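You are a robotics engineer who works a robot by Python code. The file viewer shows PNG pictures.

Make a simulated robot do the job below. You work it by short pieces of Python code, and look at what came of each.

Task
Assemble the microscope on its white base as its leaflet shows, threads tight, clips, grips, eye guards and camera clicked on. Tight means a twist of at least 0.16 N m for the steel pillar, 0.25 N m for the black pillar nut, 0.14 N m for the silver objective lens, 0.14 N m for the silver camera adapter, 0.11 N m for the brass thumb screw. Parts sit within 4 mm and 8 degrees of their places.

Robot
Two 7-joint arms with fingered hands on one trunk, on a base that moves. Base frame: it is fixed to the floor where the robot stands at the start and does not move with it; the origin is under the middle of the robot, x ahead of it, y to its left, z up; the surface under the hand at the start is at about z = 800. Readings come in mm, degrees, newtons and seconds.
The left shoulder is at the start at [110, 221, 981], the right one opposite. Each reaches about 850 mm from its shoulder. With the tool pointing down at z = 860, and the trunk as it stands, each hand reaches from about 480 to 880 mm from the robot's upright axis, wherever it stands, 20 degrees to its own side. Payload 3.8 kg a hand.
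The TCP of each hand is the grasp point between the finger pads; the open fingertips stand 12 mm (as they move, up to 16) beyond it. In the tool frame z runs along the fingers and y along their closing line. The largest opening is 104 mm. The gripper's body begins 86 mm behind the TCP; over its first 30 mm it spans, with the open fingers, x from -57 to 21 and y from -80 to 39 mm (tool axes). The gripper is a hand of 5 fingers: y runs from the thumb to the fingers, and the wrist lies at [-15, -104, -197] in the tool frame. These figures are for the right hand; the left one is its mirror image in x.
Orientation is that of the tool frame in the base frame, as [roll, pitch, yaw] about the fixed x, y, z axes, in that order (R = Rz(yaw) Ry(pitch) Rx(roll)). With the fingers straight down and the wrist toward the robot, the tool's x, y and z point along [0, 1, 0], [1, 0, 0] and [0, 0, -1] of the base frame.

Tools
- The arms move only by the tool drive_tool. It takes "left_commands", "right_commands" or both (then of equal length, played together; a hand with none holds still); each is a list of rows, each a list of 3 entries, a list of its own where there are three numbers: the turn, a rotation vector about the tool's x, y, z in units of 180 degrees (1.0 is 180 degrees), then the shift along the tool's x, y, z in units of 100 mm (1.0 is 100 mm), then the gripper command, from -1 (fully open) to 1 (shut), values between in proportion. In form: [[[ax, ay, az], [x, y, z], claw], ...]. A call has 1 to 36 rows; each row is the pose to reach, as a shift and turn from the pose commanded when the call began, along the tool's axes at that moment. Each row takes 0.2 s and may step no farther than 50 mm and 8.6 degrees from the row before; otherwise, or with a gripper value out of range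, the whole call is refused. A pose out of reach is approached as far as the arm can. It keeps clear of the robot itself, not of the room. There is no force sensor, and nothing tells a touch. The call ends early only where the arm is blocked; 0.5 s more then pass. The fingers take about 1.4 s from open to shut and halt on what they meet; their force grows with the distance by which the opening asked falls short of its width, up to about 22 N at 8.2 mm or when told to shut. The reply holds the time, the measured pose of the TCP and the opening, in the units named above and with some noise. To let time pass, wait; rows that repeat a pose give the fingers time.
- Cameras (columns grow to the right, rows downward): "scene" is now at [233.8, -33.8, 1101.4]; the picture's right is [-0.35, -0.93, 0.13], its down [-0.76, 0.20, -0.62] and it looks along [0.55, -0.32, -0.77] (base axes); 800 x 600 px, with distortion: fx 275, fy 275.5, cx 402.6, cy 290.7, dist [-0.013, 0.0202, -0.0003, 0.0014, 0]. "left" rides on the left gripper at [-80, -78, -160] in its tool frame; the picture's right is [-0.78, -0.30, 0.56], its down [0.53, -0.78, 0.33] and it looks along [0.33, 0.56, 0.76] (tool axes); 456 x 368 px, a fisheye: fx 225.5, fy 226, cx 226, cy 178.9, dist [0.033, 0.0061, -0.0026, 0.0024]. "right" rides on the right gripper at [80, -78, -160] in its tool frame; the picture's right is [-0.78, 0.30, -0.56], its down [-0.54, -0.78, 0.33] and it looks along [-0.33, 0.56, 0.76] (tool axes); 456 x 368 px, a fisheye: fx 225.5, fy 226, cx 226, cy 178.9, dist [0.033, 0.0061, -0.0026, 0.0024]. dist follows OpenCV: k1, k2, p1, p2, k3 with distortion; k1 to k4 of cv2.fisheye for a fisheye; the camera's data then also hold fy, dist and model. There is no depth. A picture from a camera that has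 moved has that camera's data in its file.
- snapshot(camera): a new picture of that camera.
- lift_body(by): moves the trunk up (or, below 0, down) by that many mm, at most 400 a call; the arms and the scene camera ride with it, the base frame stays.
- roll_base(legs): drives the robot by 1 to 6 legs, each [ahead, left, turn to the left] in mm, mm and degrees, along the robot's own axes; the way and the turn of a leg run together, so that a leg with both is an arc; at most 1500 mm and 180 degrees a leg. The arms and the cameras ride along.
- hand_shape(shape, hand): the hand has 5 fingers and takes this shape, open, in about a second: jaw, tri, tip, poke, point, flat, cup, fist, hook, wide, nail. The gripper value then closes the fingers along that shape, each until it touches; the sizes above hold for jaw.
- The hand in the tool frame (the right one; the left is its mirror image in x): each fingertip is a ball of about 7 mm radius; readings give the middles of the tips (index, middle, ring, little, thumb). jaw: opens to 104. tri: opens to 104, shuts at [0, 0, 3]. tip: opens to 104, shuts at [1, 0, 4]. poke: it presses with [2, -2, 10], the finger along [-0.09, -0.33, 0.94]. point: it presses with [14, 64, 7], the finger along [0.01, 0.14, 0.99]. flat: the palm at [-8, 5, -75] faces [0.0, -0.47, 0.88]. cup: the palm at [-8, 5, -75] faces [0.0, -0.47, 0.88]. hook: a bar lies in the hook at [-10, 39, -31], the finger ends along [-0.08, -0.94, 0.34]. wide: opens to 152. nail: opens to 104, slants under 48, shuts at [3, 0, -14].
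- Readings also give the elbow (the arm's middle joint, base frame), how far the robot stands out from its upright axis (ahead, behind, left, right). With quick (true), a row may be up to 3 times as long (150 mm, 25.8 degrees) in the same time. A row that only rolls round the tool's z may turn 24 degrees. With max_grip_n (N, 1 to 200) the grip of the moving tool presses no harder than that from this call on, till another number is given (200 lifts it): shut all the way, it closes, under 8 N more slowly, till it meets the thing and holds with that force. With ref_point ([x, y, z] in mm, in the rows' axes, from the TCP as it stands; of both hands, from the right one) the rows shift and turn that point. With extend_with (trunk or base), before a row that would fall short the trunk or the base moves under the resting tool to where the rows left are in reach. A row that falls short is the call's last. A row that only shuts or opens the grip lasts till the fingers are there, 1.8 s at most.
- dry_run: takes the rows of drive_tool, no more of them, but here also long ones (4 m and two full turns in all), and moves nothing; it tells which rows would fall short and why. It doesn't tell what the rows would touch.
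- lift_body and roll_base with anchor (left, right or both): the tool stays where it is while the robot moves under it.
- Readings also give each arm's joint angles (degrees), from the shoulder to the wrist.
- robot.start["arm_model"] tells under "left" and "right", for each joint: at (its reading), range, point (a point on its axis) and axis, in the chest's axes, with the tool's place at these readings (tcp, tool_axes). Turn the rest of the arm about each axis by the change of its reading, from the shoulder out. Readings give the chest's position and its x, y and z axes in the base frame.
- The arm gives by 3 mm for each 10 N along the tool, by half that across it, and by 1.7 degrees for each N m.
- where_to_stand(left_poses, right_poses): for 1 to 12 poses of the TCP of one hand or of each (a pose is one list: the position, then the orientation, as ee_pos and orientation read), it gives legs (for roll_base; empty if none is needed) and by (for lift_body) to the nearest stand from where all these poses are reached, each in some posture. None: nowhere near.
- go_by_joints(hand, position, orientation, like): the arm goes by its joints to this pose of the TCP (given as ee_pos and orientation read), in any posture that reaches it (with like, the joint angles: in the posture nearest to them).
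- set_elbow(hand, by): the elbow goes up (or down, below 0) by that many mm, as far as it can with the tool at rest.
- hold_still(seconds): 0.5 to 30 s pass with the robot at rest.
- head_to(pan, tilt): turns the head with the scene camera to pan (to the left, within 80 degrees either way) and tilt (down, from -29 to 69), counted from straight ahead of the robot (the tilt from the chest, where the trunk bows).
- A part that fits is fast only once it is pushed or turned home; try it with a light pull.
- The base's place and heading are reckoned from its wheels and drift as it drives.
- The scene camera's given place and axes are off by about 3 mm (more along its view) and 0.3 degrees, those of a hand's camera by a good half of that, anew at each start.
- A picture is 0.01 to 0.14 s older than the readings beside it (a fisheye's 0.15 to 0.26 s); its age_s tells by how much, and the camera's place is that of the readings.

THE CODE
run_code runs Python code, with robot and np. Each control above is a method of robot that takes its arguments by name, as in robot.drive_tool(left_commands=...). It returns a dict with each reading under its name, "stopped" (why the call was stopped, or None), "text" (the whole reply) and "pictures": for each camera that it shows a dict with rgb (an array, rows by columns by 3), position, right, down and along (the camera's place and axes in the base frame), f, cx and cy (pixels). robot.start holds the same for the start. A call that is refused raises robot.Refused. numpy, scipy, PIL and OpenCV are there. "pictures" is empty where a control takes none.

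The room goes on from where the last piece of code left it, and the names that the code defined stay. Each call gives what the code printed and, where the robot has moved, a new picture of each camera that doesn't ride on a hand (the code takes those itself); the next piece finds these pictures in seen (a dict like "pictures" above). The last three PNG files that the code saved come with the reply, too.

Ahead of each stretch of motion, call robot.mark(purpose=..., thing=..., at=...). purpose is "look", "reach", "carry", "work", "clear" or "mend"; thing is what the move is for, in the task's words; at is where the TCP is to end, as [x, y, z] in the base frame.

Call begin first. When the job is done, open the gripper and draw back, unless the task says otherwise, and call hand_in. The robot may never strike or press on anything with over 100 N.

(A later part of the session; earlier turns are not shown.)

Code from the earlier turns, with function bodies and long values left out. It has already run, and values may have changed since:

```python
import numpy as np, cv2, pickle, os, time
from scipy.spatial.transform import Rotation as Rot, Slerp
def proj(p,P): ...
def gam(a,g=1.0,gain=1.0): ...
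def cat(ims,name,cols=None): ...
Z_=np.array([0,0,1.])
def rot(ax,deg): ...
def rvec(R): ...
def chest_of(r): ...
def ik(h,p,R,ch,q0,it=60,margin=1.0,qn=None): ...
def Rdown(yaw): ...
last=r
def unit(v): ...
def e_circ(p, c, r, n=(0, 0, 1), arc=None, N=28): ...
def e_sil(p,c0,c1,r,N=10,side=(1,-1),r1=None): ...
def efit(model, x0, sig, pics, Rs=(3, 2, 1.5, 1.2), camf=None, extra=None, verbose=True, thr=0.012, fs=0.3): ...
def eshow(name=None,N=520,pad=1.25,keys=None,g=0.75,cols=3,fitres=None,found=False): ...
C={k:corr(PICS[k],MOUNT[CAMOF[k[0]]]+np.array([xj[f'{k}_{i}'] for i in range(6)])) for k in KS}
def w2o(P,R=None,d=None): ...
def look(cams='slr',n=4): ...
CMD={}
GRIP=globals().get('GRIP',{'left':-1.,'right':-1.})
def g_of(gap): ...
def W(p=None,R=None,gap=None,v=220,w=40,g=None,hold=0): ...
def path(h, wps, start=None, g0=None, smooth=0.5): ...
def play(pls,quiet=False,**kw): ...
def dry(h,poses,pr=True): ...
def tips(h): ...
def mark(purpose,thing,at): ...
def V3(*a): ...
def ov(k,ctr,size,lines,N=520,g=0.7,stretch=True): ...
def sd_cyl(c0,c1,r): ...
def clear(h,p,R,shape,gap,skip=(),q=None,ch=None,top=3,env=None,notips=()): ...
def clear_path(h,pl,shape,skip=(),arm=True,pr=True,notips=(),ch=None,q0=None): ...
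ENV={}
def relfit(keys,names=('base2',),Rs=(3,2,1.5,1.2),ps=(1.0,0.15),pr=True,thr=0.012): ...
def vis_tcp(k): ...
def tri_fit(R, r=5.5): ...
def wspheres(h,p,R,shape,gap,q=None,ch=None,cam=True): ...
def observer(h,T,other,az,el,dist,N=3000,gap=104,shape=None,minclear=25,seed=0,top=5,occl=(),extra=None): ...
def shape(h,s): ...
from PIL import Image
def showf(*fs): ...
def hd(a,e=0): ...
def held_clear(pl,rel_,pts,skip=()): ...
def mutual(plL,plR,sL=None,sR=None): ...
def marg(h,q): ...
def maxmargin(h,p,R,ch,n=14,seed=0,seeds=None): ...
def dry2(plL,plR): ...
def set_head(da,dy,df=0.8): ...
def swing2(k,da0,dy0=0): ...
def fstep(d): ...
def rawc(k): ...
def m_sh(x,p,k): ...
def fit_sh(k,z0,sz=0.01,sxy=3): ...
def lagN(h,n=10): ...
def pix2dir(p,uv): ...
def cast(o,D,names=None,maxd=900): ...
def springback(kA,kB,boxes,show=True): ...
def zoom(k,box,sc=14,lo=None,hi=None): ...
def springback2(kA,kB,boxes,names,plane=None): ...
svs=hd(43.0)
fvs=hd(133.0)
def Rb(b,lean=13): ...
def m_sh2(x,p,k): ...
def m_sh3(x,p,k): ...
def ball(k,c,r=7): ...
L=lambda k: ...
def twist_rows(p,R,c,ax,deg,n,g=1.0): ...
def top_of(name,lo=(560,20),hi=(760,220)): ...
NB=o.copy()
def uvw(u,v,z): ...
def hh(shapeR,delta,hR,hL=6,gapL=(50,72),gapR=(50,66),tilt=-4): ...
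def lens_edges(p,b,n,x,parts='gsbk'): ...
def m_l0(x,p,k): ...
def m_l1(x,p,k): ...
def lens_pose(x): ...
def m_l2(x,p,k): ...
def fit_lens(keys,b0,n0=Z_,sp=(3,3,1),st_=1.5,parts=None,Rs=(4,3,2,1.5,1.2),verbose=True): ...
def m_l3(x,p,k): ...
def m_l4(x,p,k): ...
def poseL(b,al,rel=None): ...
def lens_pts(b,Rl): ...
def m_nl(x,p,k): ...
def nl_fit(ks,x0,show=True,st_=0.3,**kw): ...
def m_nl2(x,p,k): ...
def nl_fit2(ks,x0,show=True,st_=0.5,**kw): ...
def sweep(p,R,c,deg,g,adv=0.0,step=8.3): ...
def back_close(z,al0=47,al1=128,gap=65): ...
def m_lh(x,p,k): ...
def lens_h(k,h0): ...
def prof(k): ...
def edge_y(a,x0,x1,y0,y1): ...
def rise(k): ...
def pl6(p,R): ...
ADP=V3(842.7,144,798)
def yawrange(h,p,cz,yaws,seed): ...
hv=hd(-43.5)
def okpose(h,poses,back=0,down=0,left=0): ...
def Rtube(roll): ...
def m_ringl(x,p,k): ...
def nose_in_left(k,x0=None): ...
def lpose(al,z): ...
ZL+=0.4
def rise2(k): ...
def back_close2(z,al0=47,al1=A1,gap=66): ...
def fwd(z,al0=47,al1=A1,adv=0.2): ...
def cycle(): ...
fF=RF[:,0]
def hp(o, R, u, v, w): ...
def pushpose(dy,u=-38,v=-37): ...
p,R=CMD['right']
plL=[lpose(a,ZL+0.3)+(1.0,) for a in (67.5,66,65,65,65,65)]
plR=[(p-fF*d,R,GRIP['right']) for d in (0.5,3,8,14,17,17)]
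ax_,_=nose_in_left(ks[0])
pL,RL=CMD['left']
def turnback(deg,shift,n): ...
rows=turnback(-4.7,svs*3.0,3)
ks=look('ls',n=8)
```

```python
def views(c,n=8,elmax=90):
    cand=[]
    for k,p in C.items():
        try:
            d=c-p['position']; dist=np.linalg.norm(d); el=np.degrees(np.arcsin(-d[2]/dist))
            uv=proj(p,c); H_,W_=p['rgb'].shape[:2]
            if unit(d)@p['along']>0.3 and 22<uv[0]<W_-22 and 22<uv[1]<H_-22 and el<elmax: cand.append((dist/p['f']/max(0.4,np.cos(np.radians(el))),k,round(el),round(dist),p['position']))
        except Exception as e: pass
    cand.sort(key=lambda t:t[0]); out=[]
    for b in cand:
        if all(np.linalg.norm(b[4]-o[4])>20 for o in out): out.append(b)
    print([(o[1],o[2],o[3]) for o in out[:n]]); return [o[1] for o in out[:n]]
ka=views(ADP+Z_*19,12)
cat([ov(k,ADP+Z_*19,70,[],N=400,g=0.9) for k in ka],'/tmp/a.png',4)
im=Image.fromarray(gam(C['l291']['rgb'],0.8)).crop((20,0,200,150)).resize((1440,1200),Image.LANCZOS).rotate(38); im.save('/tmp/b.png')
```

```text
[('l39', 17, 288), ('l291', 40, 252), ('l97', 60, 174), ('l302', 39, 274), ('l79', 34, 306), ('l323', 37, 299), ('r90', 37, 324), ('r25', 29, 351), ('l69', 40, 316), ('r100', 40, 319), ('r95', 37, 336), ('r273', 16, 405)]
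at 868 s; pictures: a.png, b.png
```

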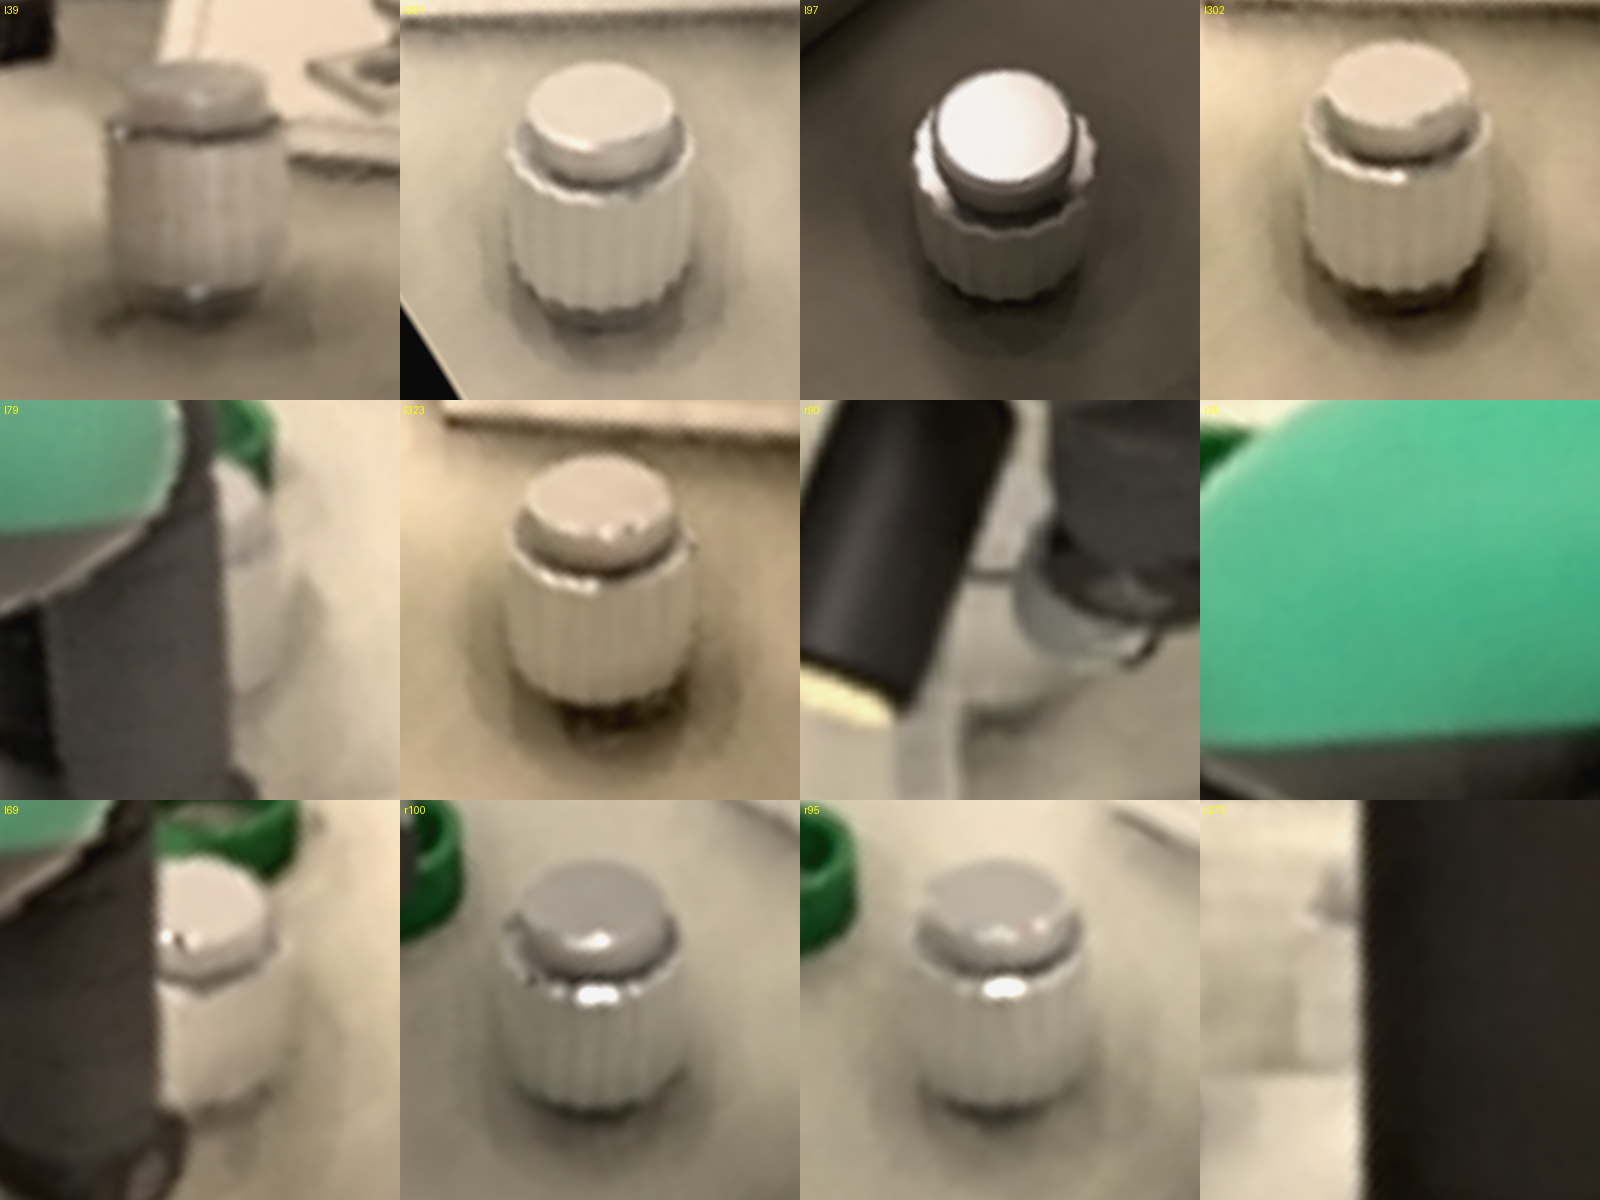

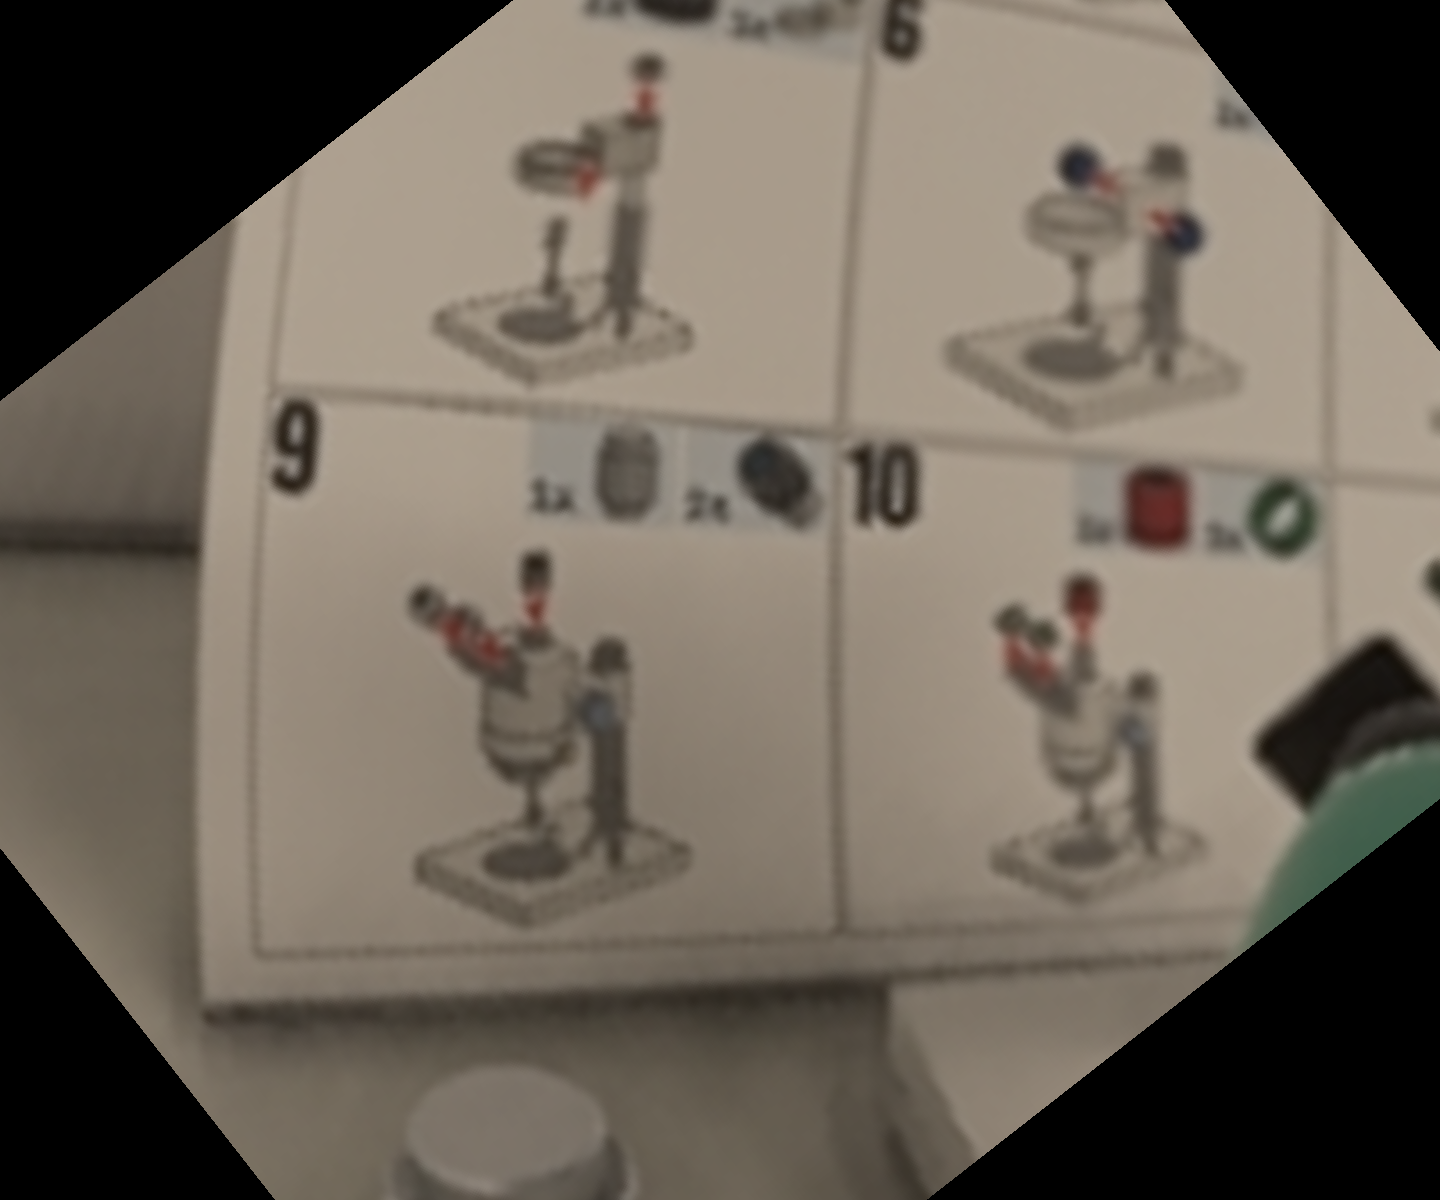

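```python
def adp_edges(p,b,n,x,parts='tkbs'):
    E=[]
    if 't' in parts: E+=[e_circ(p,b+n*x['H'],x['rt']-0.6,n,arc=(100,260),N=24),e_sil(p,b+n*(x['H']-3.5),b+n*(x['H']-1.5),x['rt'],N=2)]
    if 'k' in parts: E+=[e_sil(p,b+n*(x['h0']+2),b+n*(x['h1']-2),x['rk'],N=8)]
    if 'b' in parts: E+=[e_circ(p,b+n*x['h0'],x['rk']-0.4,n,arc=(-70,70),N=24)]
    if 'u' in parts: E+=[e_circ(p,b+n*x['h1'],x['rk']-0.7,n,arc=(-50,50),N=20)]
    if 's' in parts: E+=[e_circ(p,b,x['rs'],n,arc=(-50,50),N=16)]
    return E
KS=['l39','l291','l97','l302']
def m_a0(x,p,k): return adp_edges(p,V3(x['x'+k],x['y'+k],798),Z_,x,'tkbu'+('s' if k in('l39','l291') else ''))
x0=dict(H=40,rt=12.7,rk=16,h0=6,h1=32,rs=11.8); sg=dict(H=2,rt=1,rk=1,h0=2,h1=2,rs=0.7)
for k in KS: x0['x'+k]=842.7; x0['y'+k]=144; sg['x'+k]=3; sg['y'+k]=3
xa=efit(m_a0,x0,sg,{k:C[k] for k in KS},thr=0.008)
eshow('/tmp/a.png',N=480,cols=4,pad=1.4)
```

```text
H=41.51±0.25 rt=11.96±0.07 rk=15.91±0.07 h0=7.13±0.32 h1=33.55±0.25 rs=10.93±0.58 xl39=842.36±0.75 yl39=144.75±0.38 xl291=842.71±0.23 yl291=143.97±0.27 xl97=841.01±0.18 yl97=144.79±0.06 xl302=846.66±0.26 yl302=140.79±0.27
   {'l39': (58, 62, 0.18), 'l291': (57, 62, 0.21), 'l97': (46, 54, 0.19), 'l302': (54, 54, 0.16)}
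at 868 s; pictures: a.png
```

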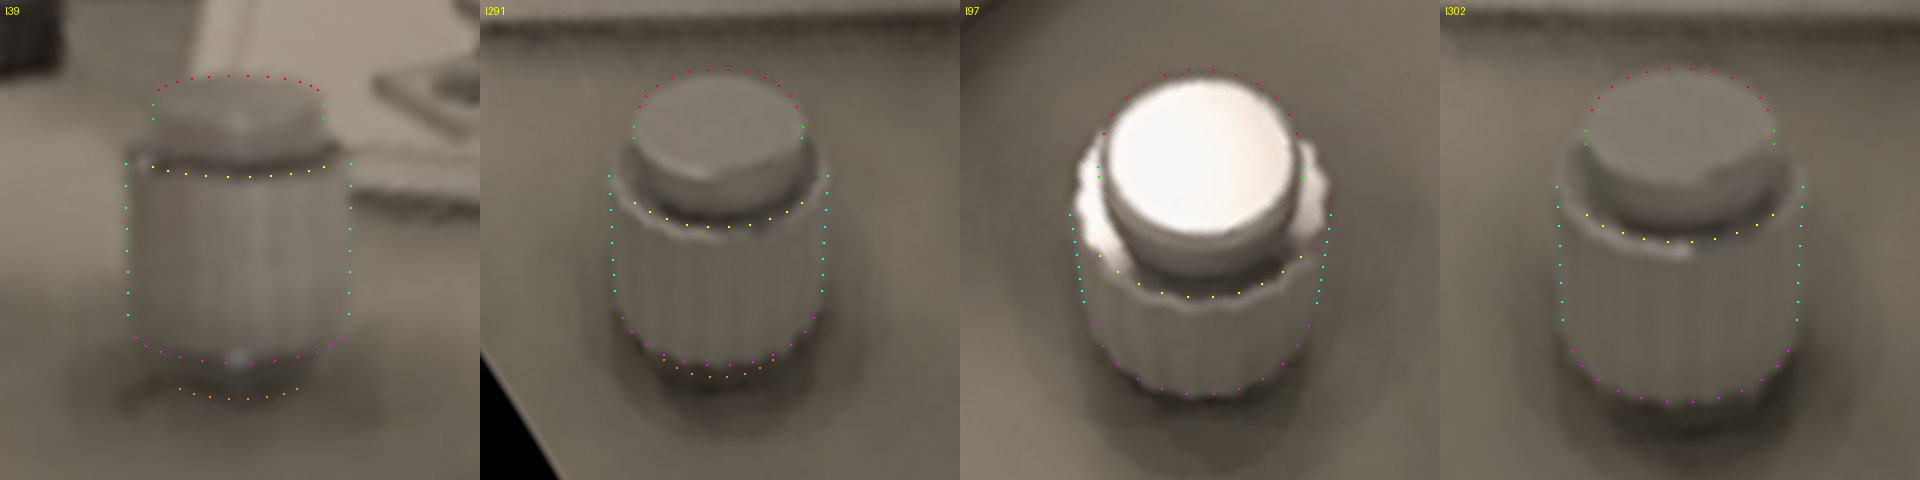

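```python
AP=dict(H=41.3,rt=11.96,rk=15.9,h0=7.0,h1=33.3,rs=11.3)
ADP=V3(842.3,144.3,798)
showf(sd_cyl)
oH,RH=set_head(-2.7,1.15,0.6); PORT=oH+RH@V3(-12.2,0,139.4); NB=oH.copy()
ENV['lensm']=sd_cyl(V3(oH[0],oH[1],920),V3(oH[0],oH[1],933),26.5) if True else None
print(ENV['lensm'](V3(oH[0]+30,oH[1],925)[None]),ENV['adapter'](np.array([ADP+V3(30,0,20),ADP+V3(0,0,60)])))
qL=np.array(last['left_joint angles']); ch=chest_of(last)
for yaw in (-130,-110,-90,-70,-50,-30,-10):
    p=ADP+Z_*28.5; R=Rdown(yaw)
    mm=maxmargin('left',p,R,ch,n=2,seeds=[qL])
    print(yaw,[clear('left',p,R,'tri',g,skip=('adapter','desk'),top=2) for g in (50,)],clear('left',p+Z_*45,R,'tri',104,skip=('adapter','desk'),top=1),mm[:2])
```

```text
sd_cyl (c0, c1, r) :: c0=np.array(c0,float); c1=np.array(c1,float); Ln=np.linalg.norm((c1-c0)); n=((c1-c0)/Ln); m=((c0+c1)/2); f={d=(P-m); a=(d@n); q=np.stack([(np.linalg.norm((d-(a[(:,None)]*n)),axis=1)-r),(np.abs(a)-(Ln/2))],1); return (np.minimum(q.max(1),0)+np.linalg.norm(np.maximum(q,0),axis=1))}; return f 

[3.5] [14.6 20. ]
-130 [[(18.0, 'g2', 'tipT'), (18.7, 'base', 'middle')]] [(31.3, 'lampL', 'index')] [(45, [48, 63, -67, 65, -61, 70, 78])]
-110 [[(22.6, 'base', 'tipI'), (24.9, 'g2', 'tipT')]] [(39.5, 'base', 'tipI')] [(59, [33, 68, -53, 76, -64, 56, 97])]
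-90 [[(27.1, 'base', 'tipI'), (35.2, 'g2', 'tipT')]] [(36.2, 'cam', 'tipT')] [(54, [28, 75, -53, 86, -67, 38, 118])]
-70 [[(35.2, 'base', 'tipI'), (39.8, 'arm', 'cam')]] [(36.7, 'head', 'cam')] [(18, [80, 80, -117, 95, -78, 16, 154])]
-50 [[(5.5, 'head', 'cam'), (9.4, 'arm', 'cam')]] [(0.1, 'head', 'cam')] []
-30 [[(-14.4, 'gripL', 'cam'), (-2.9, 'head', 'cam')]] [(-7.3, 'head', 'cam')] [(37, [-6, 66, -18, 107, 28, -47, 52])]
-10 [[(-26.4, 'gripL', 'cam'), (-11.4, 'arm', 'cam')]] [(5.8, 'nut', 'cam')] [(36, [27, 74, -57, 108, 22, -58, 88])]
at 868 s; pictures: none, as the robot has not moved
```

```python
chB=(ch[0]-hv*160,ch[1])
pP=PORT+Z_*26
q=np.array([29,73,-53,84,-66,42,113.]); Ss=[]
q,e=ik('left',*w2o(pP,Rdown(-95)),chB,q,it=150,margin=4); q95=q.copy()
for ys in (range(-95,-230,-15),range(-95,110,15)):
    q=q95.copy(); o_=[]
    for y in ys:
        q,e=ik('left',*w2o(pP,Rdown(y)),chB,q,it=100,margin=2); o_.append((y,round(e,1),round(marg('left',q))))
        if e<1 and y%30 in (25,): Ss.append(wspheres('left',pP,Rdown(y),'tri',50,q=q,ch=chB))
    print(o_)
Ssw=np.vstack(Ss)
res=observer('right',PORT+Z_*2+hd(215)*22,Ssw,(185,250),(0,14),(110,200),N=6000,gap=50,minclear=28,top=8,occl=('head',))
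for r in res:
    q,e=ik('right',*w2o(r[1],r[2]),chB,np.array(last['right_joint angles']),it=150,margin=5); print(q.round(),round(e,1))
```

```text
[(-95, np.float64(0.1), 12), (-110, np.float64(0.0), 29), (-125, np.float64(0.0), 27), (-140, np.float64(0.1), 17), (-155, np.float64(0.0), 8), (-170, np.float64(0.0), 2), (-185, np.float64(0.0), 2), (-200, np.float64(0.0), 2), (-215, np.float64(0.0), 2)]
[(-95, np.float64(0.1), 12), (-80, np.float64(0.0), 2), (-65, np.float64(0.0), 2), (-50, np.float64(13.5), 2), (-35, np.float64(42.3), 2), (-20, np.float64(70.5), 2), (-5, np.float64(97.6), 2), (10, np.float64(122.5), 2), (25, np.float64(148.7), 2), (40, np.float64(176.6), 2), (55, np.float64(206.4), 2), (70, np.float64(238.5), 2), (85, np.float64(274.2), 2), (100, np.float64(320.5), 2)]
0 3.42 [626. -22. 999.] z [ 0.45 -0.27 -0.85] y [0.87 0.35 0.35] uv [246.  49.] az el d [189.   1. 180.] (39.4, 'head', 'index')
1 3.51 [ 732.  -25. 1064.] z [ 0.78 -0.12 -0.61] y [0.61 0.37 0.7 ] uv [121.  54.] az el d [209.   2. 114.] (34.2, 'other', 'palm')
2 3.56 [648. -27. 983.] z [ 0.5   0.07 -0.86] y [ 0.86 -0.01  0.51] uv [147.  36.] az el d [199.   4. 159.] (41.1, 'gripR', 'tipI')
3 3.57 [ 661.  -35. 1006.] z [ 0.51 -0.14 -0.85] y [0.75 0.55 0.37] uv [227.  37.] az el d [208.   2. 181.] (37.1, 'gripR', 'tipI')
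4 3.6 [ 676.  -53. 1014.] z [ 0.68 -0.03 -0.74] y [0.74 0.01 0.68] uv [102.  39.] az el d [205.   1. 150.] (62.3, 'arm', 'tipI')
5 3.62 [ 680.  -27. 1029.] z [ 0.63 -0.05 -0.77] y [0.67 0.53 0.52] uv [191.  57.] az el d [210.   3. 175.] (28.5, 'nut', 'tipI')
6 3.64 [ 686.  -41. 1038.] z [ 0.7  -0.06 -0.71] y [0.66 0.43 0.62] uv [160.  47.] az el d [210.   0. 171.] (43.2, 'nut', 'tipI')
7 3.65 [639. -19. 989.] z [ 0.31 -0.08 -0.95] y [0.94 0.19 0.3 ] uv [201.  37.] az el d [194.  12. 152.] (30.9, 'gripR', 'tipI')
[  91.   19. -108.   93.   21.  -30.   53.] 0.0
[ 66.   9. -75.  68.  -1.  -7.  42.] 0.0
[ 74.  21. -93.  84.  19. -22.  65.] 0.0
[  93.   15. -112.   78.   65.   -7.    7.] 0.0
[ 62.  19. -78.  81.  -5. -19.  68.] 0.0
[  89.   16. -106.   75.   55.   -0.   13.] 0.0
[ 75.  19. -89.  77.  25.  -4.  29.] 0.0
[  95.   14. -112.   83.   47.  -24.   49.] 0.0
at 868 s; pictures: none, as the robot has not moved
```

```python
q,e=ik('left',*w2o(pP,Rdown(-110)),ch,np.array([29,73,-53,84,-66,42,113.]),it=150,margin=4); q110=q.copy(); print(q.round(),e)
for ys in (range(-110,-240,-15),range(-110,-50,10)):
    q=q110.copy(); o_=[]
    for y in ys:
        q,e=ik('left',*w2o(pP,Rdown(y)),ch,q,it=100,margin=2); o_.append((y,round(float(e),1),round(marg('left',q))))
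    print(o_)
pO,RO=res[6][1],res[6][2]
p,R=CMD['right']
plR=path('right',[W(p-svs*45+Z_*8,R,v=120),W(pO,RO,v=120,w=30)])
clear_path('right',plR,'tip')
pL,RL=CMD['left']; RA=Rdown(-95); pApre=ADP+Z_*(28.5+42)
Rm_=Rot.from_rotvec(rvec(RA@RL.T)*0.45).as_matrix()@RL
plL=[(pL-Z_*0.5,RL,g_of(66)),(pL-Z_*1.5,RL,g_of(66))]
plL+=path('left',[W(pL-Z_*4-RL[:,2]*30+fvs*6,RL,v=100),W(pL-RL[:,2]*75+fvs*12,RL,v=150),W(uvw(-15,150,935),Rm_,w=41),W(pApre,RA,w=41,g=-1,hold=0.2)],start=plL[-1][:2],g0=g_of(66))
clear_path('left',plL[2:],'tip'); mutual(plL,plR); dry2(plL,plR); print(len(plL))
```

```text
[ 42. 101. -36. 132. -59.  57. 142.] 0.002616446328829159
[(-110, 0.0, 12), (-125, 0.0, 18), (-140, 0.1, 23), (-155, 0.0, 20), (-170, 0.0, 9), (-185, 0.0, 2), (-200, 0.0, 2), (-215, 0.0, 2), (-230, 0.0, 2)]
[(-110, 0.0, 12), (-100, 0.1, 8), (-90, 0.1, 4), (-80, 3.9, 2), (-70, 13.4, 2), (-60, 22.0, 2)]
right clear [(17.4, 'head', 'tipI', 0), (36.6, 'gripR', 'tipI', 0), (37.4, 'arm', 'tipI', 0), (43.8, 'nut', 'tipI', 11), (59.9, 'pillar', 'tipI', 11)] ik 0.1 rows 14
left clear [(3.0, 'head', 'tipT', 0), (4.6, 'lensm', 'tipT', 0), (16.6, 'lampL', 'index', 1), (20.4, 'arm', 'thumb', 0), (33.8, 'cam', 'tipT', 16)] ik 0.0 rows 20
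mutual (117.5, 0, (np.int64(10), np.int64(10)))
dry2: every row is in reach
22
at 868 s; pictures: scene
```

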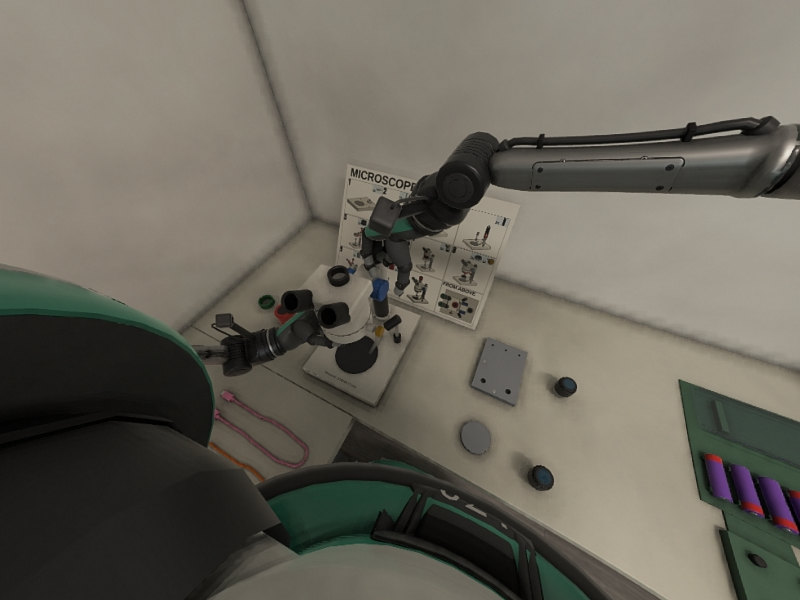

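```python
mark('clear','silver objective lens',plL[6][0])
ok=play({'left':[(pL,RL,g_of(66))]},quiet=True)
mark('reach','silver camera adapter',ADP+Z_*28.5)
ok=play({'left':plL[1:],'right':plR})
if ok: shape('left','tri')
ks=look('lrs',n=8); print(ks); print(swing2(ks[2],-2.7,1.1))
cat([Image.fromarray(gam(C[k]['rgb'],0.7)).resize((912,736),Image.BICUBIC) for k in ks[:2]],'/tmp/x.png')
```

```text
l t 874.9 p [840.52 144.71 867.69] z [0.003, -0.0, -1.0] yaw -95.3 err [-1.78  0.41 -0.81] [-0.02 -0.2  -0.29] gap 100.5 q [20, 76, -38, 90, -70, 47, 119] elb [658, 469, 1180]
r t 874.9 p [ 684.09  -38.83 1039.09] z [0.701, -0.061, -0.711] yaw 32.9 err [-1.49  1.72  0.87] [ 0.03  0.33 -0.04] gap 45.4 q [69, 31, -91, 114, -7, -29, 57] elb [215, -276, 1153]
['l326', 'r326', 's326']
{'da': np.float64(-2.5580841129526277), 'df': np.float64(0.5127670458087998), 'dy': np.float64(1.7090626653090242)}
at 876 s; pictures: scene, x.png
```

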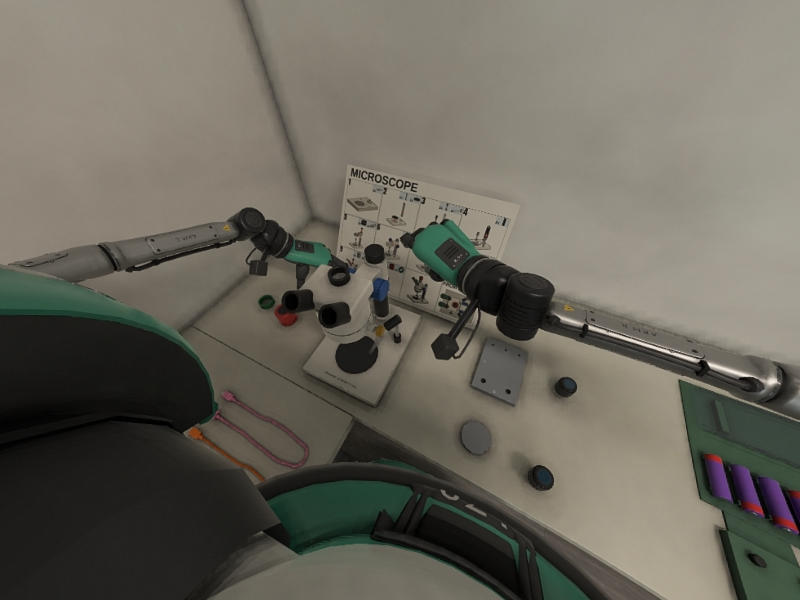

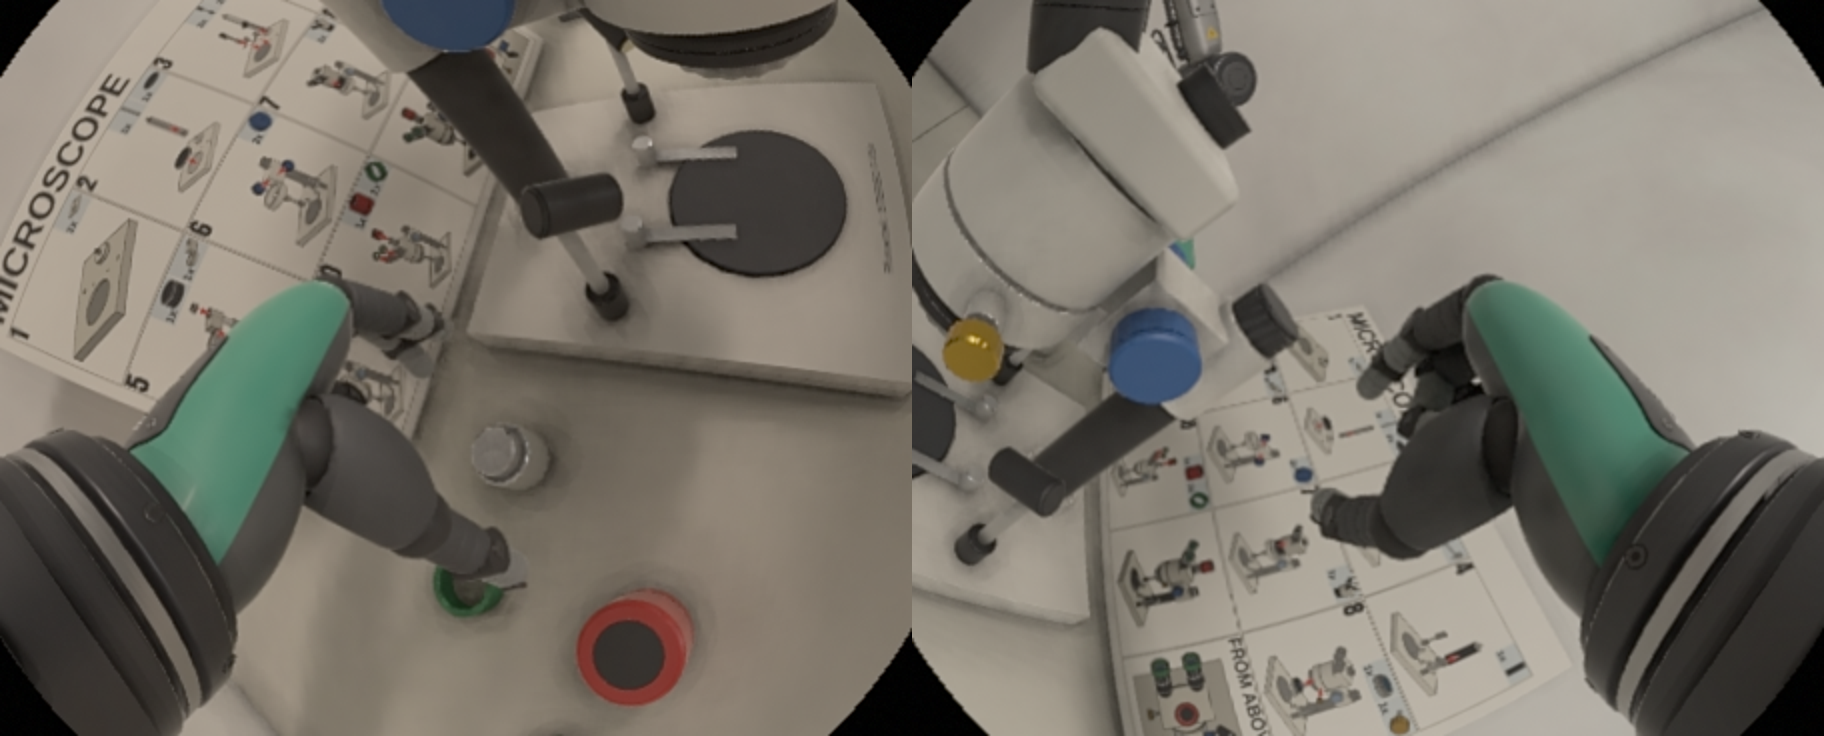

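```python
relfit(['l326'],names=('base2','lampL','lampR','cam','sleeve'),ps=(2,0.2))
def m_a1(x,p,k): return adp_edges(p,V3(x['x'],x['y'],x['z']),Z_,AP,'tkb')
x=efit(m_a1,dict(x=ADP[0],y=ADP[1],z=798),dict(x=3,y=3,z=0.5),{'l326':C['l326']},thr=0.008)
eshow('/tmp/a.png',pad=1.8)
pv,Rv=vis_tcp('l326'); d=Rv.T@(V3(x['x'],x['y'],x['z'])-pv); print(d,pv-CMD['left'][0])
print(tri_fit(Rdown(-95),15.9))
```

```text
l326 [-0.29 -0.99 -1.31 -0.02 -0.15  0.02] n 184 / 294 med 0.26
x=842.10±0.17 y=144.88±0.19 z=798.49±0.43
   {'l326': (44, 44, 0.18)}
[-0.85 -0.07 69.52] [ 0.33  0.34 -0.5 ]
(np.float64(29.083012061555365), array([0.03, 0.36, 3.73]), array([-0.47, -0.27,  0.73]))
at 876 s; pictures: a.png
```

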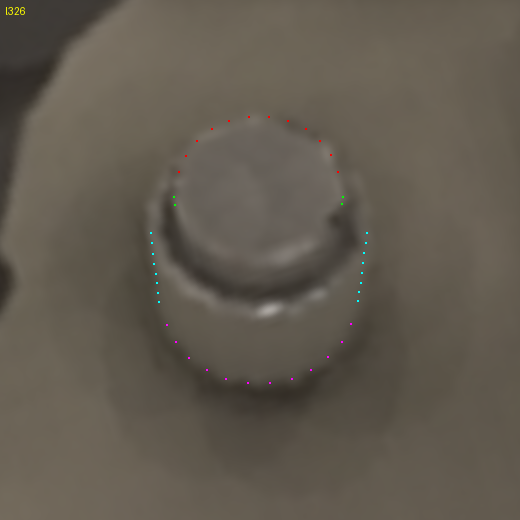

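```python
pL,RL=CMD['left']
pg=pL+RL@V3(-0.8,0.2,42.6)
pl=path('left',[W(pL+RL@V3(-0.8,0.2,15),RL,gap=54,v=70),W(pg,RL,gap=46,v=70,hold=0.2)])
clear_path('left',pl,'tri')
play({'left':pl+[(pg,RL,1.0),(pg,RL,1.0)]},max_grip_n=12); print(tips('left')[[0,1,4]].tolist())
ks=look('l',n=8); print(ks)
ov(ks[0],ADP+Z_*22,100,[],N=700).save('/tmp/y.png')
```

```text
left clear [(8.9, 'adapter', 'tipM', 7), (14.9, 'desk', 'tipM', 7), (25.6, 'base', 'index', 7), (33.7, 'g2', 'tipT', 7), (35.9, 'cam', 'tipT', 0)] ik 0.1 rows 9
l t 879.6 p [841.22 145.01 825.29] z [0.003, -0.0, -1.0] yaw -95.3 err [-0.27  0.84 -0.61] [-0.02 -0.2  -0.29] gap 24.9 q [19, 70, -39, 84, -72, 46, 114] elb [653, 460, 1158]
[[-8.7, 18.9, 3.9], [8.8, 18.9, 4.1], [0.7, -21.5, 2.7]]
['l327']
at 880 s; pictures: scene, y.png
```

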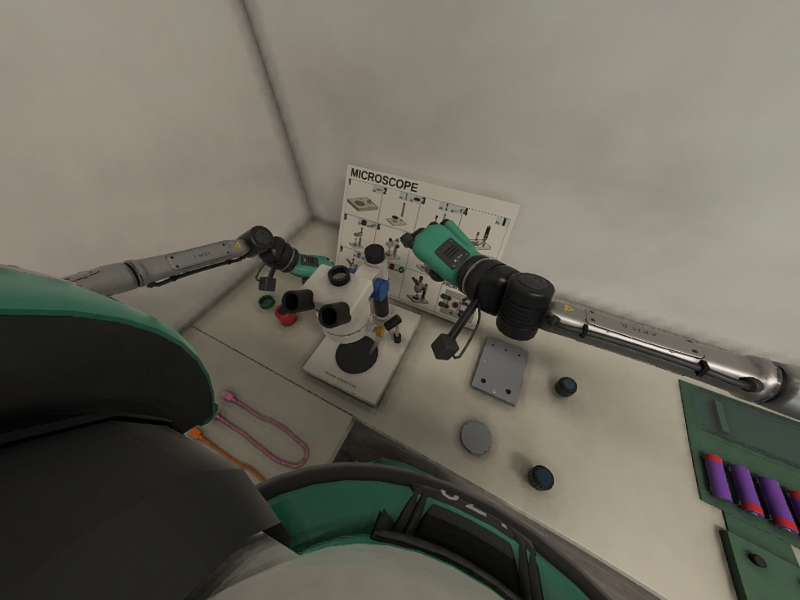

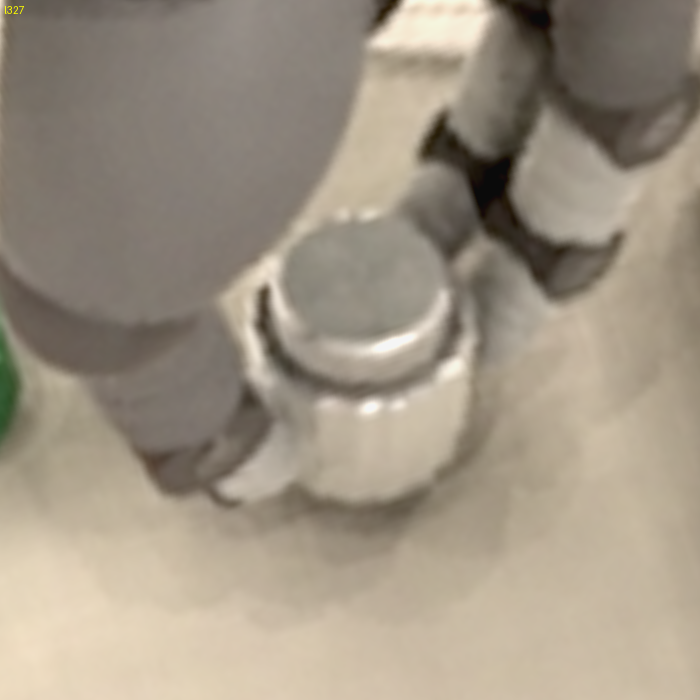

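```python
oH,RH=set_head(-2.6,1.7,0.55); PORT=oH+RH@V3(-12.2,0,139.4)
del ENV['adapter']
pL,RL=CMD['left']; RP=Rdown(-100); relA=V3(0,-0.3,27)
pP=PORT+Z_*(8+27)+V3(0.5,-0.5,0.5)
wl=[W(pL+Z_*60,RL,v=120),W(V3(800,150,1060),RL),W(V3(725,128,1125),RP),W(pP+Z_*8,RP,v=150),W(pP,RP,v=50,hold=0.4)]
pl=path('left',wl); gl=[(a,b,g_of(26)) for a,b,c in pl]
clear_path('left',gl,'tri'); mutual(gl,[(CMD['right'][0],CMD['right'][1],GRIP['right'])]); dry('left',pl)
def cyl_pts(r,h):
    t=np.radians(np.arange(0,360,20)); c=np.stack([np.cos(t),np.sin(t),0*t],1)*r
    return lambda b,Rl: np.vstack([c,c+[0,0,h/2],c+[0,0,h]])@Rl.T+b
held_clear(pl[1:],(relA,np.diag([1.,-1,-1])),cyl_pts(16,41))
```

```text
left clear [(20.1, 'desk', 'tipM', 0), (25.0, 'head', 'tipM', 14), (32.1, 'base', 'index', 0), (38.7, 'g2', 'tipT', 0), (51.6, 'lampL', 'index', 0)] ik 0.0 rows 17
mutual (65.2, 14, (np.int64(26), np.int64(0)))
left dry: every row is in reach
held [(8.5, 'head', 13), (17.2, 'desk', 0), (39.3, 'g2', 0), (47.4, 'base', 0)]
at 880 s; pictures: scene
```

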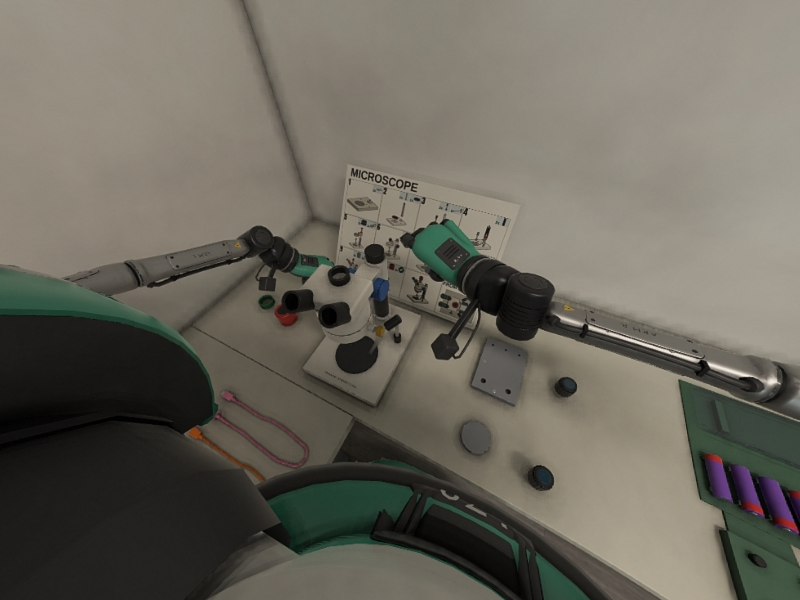

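```python
mark('carry','silver camera adapter',PORT+Z_*20)
play({'left':pl}); print(tips('left')[[0,1,4]].tolist())
ks=look('lrs',n=10); print(ks)
cat([ov(k,PORT+Z_*14,100,[],N=620) for k in ks],'/tmp/z.png',3)
```

```text
l t 883.3 p [ 666.41  107.48 1107.19] z [-0.002, -0.003, -1.0] yaw -99.9 err [ 0.29  1.06 -0.84] [-0.18  0.13  0.11] gap 25.1 q [28, 113, -24, 136, -53, 45, 147] elb [605, 514, 1366]
[[-8.5, 17.9, 5.2], [9.1, 19.2, 3.6], [-0.5, -21.2, 3.6]]
['l328', 'r328', 's328']
at 883 s; pictures: scene, z.png
```

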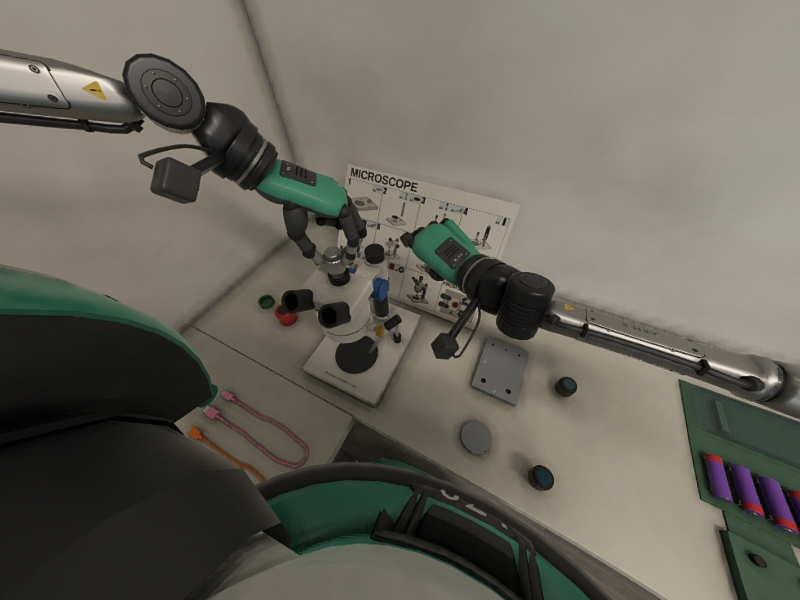

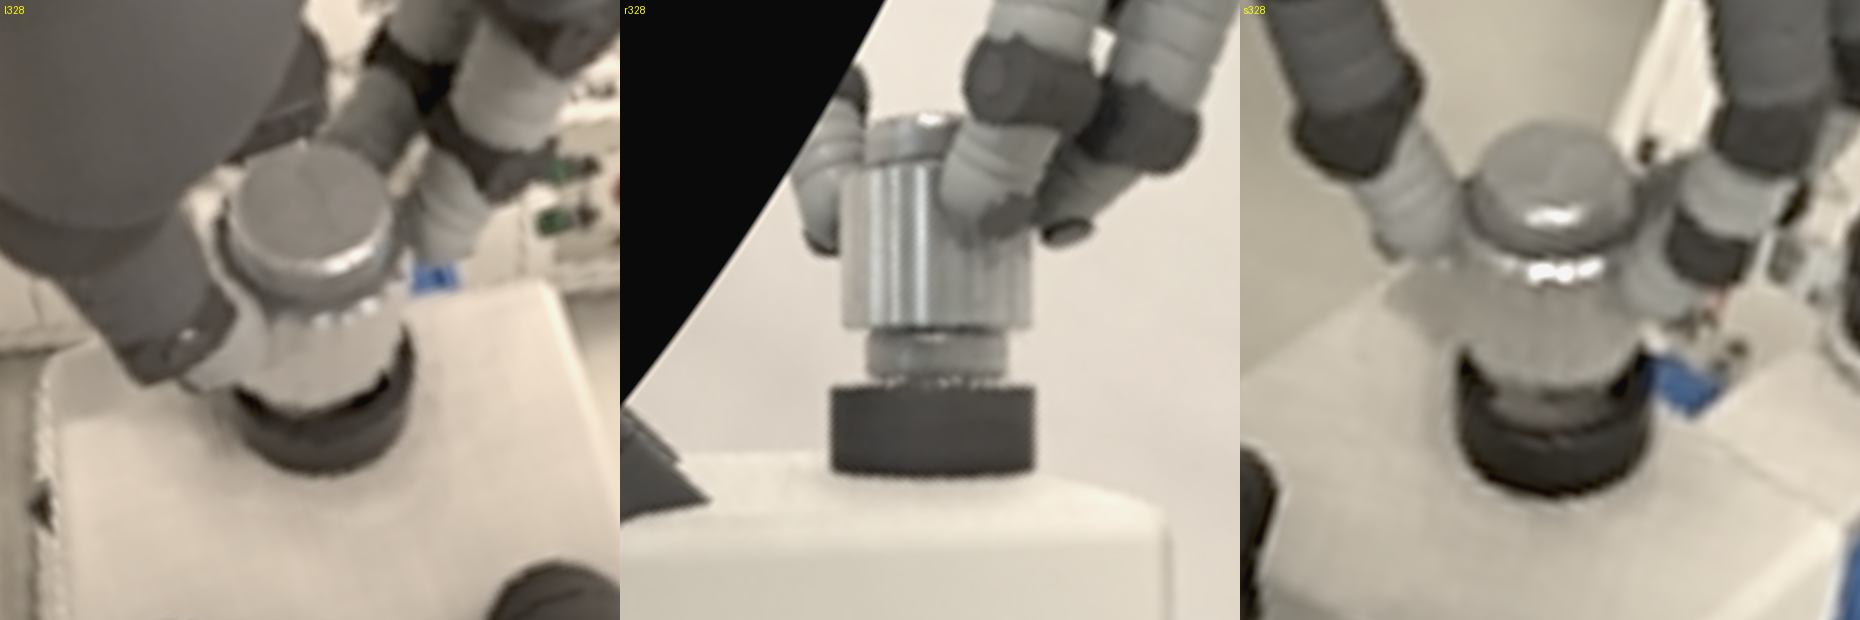

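```python
cat([zoom(k,(200,180,280,260),sc=8) for k in ('l327','l328')],'/tmp/b.png',2)
def m_ap(x,p,k):
    c=k[0]; o=PORT+V3(x['x'+c],x['y'+c],x['z'+c])
    n=unit(V3(np.radians(x['a']),np.radians(x['b']),1)); u=o+V3(x['dx'],x['dy'],x['dz'])  # u: underside of the ribbed body
    if c=='r':
        E=[e_sil(p,o-Z_*1.5,o-Z_*10,x['rp'],N=6),e_circ(p,o,x['rp'],Z_,arc=(55,85),N=6),e_circ(p,o,x['rp'],Z_,arc=(275,305),N=6)]
        E+=[e_sil(p,u+n*1.5,u+n*10,x['rk'],N=6),e_circ(p,u,x['rk']-0.3,n,arc=(-80,80),N=24)]
        if x.get('stub',1): E+=[e_sil(p,u-n*2,u-n*x.get('sl',6),x['rs'],N=4)]
        E+=[e_circ(p,u+n*x['Lk'],x['rk']-0.5,n,arc=(-55,-5),N=10)]
        return E
    E=[e_circ(p,o-Z_*13,x['rp'],Z_,arc=(-65,75),N=30),e_sil(p,o-Z_*3,o-Z_*11,x['rp'],N=4,side=(1,) if c=='l' else (1,-1))]
    E+=[e_circ(p,u,x['rk']-0.3,n,arc=(-35,70) if c=='l' else (40,70),N=20 if c=='l' else 6),e_circ(p,u+n*(x['Lk']+x['Lt']),x['rt']-0.5,n,arc=(100,260),N=24)]
    return E
x0=dict(xl=0,yl=0,zl=0,xr=0,yr=0,zr=1.5,xs=0,ys=0,zs=0,dx=0,dy=0,dz=9.5,a=0,b=0,rp=17,rk=15.9,rs=11.7,rt=12,Lk=26.3,Lt=8)
sg=dict(xl=2,yl=2,zl=2,xr=2,yr=2,zr=2,xs=2,ys=2,zs=2,dx=3,dy=3,dz=3,a=2,b=2,rp=0.2,rk=0.3,rs=0.5,Lk=1,Lt=1)
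xp=efit(m_ap,x0,sg,{k:C[k] for k in ks},Rs=(3,2,1.5,1.2),thr=0.008)
eshow('/tmp/a.png',pad=1.3,N=620)
```

```text
xl=-1.79±0.30 yl=-0.17±0.41 zl=0.17±0.94 xr=-0.22±0.98 yr=-0.53±0.58 zr=1.74±0.13 xs=0.77±1.16 ys=-0.63±0.13 zs=-1.12±1.22 dx=2.18±0.21 dy=0.45±0.15 dz=9.48±0.20 a=-0.45±0.60 b=-0.07±0.40 rp=16.81±0.10 rk=15.82±0.11 rs=11.83±0.12 Lk=26.08±0.23 Lt=7.61±0.44
   {'l328': (38, 41, 0.12), 'r328': (55, 55, 0.07), 's328': (38, 38, 0.05)}
at 883 s; pictures: b.png, a.png
```

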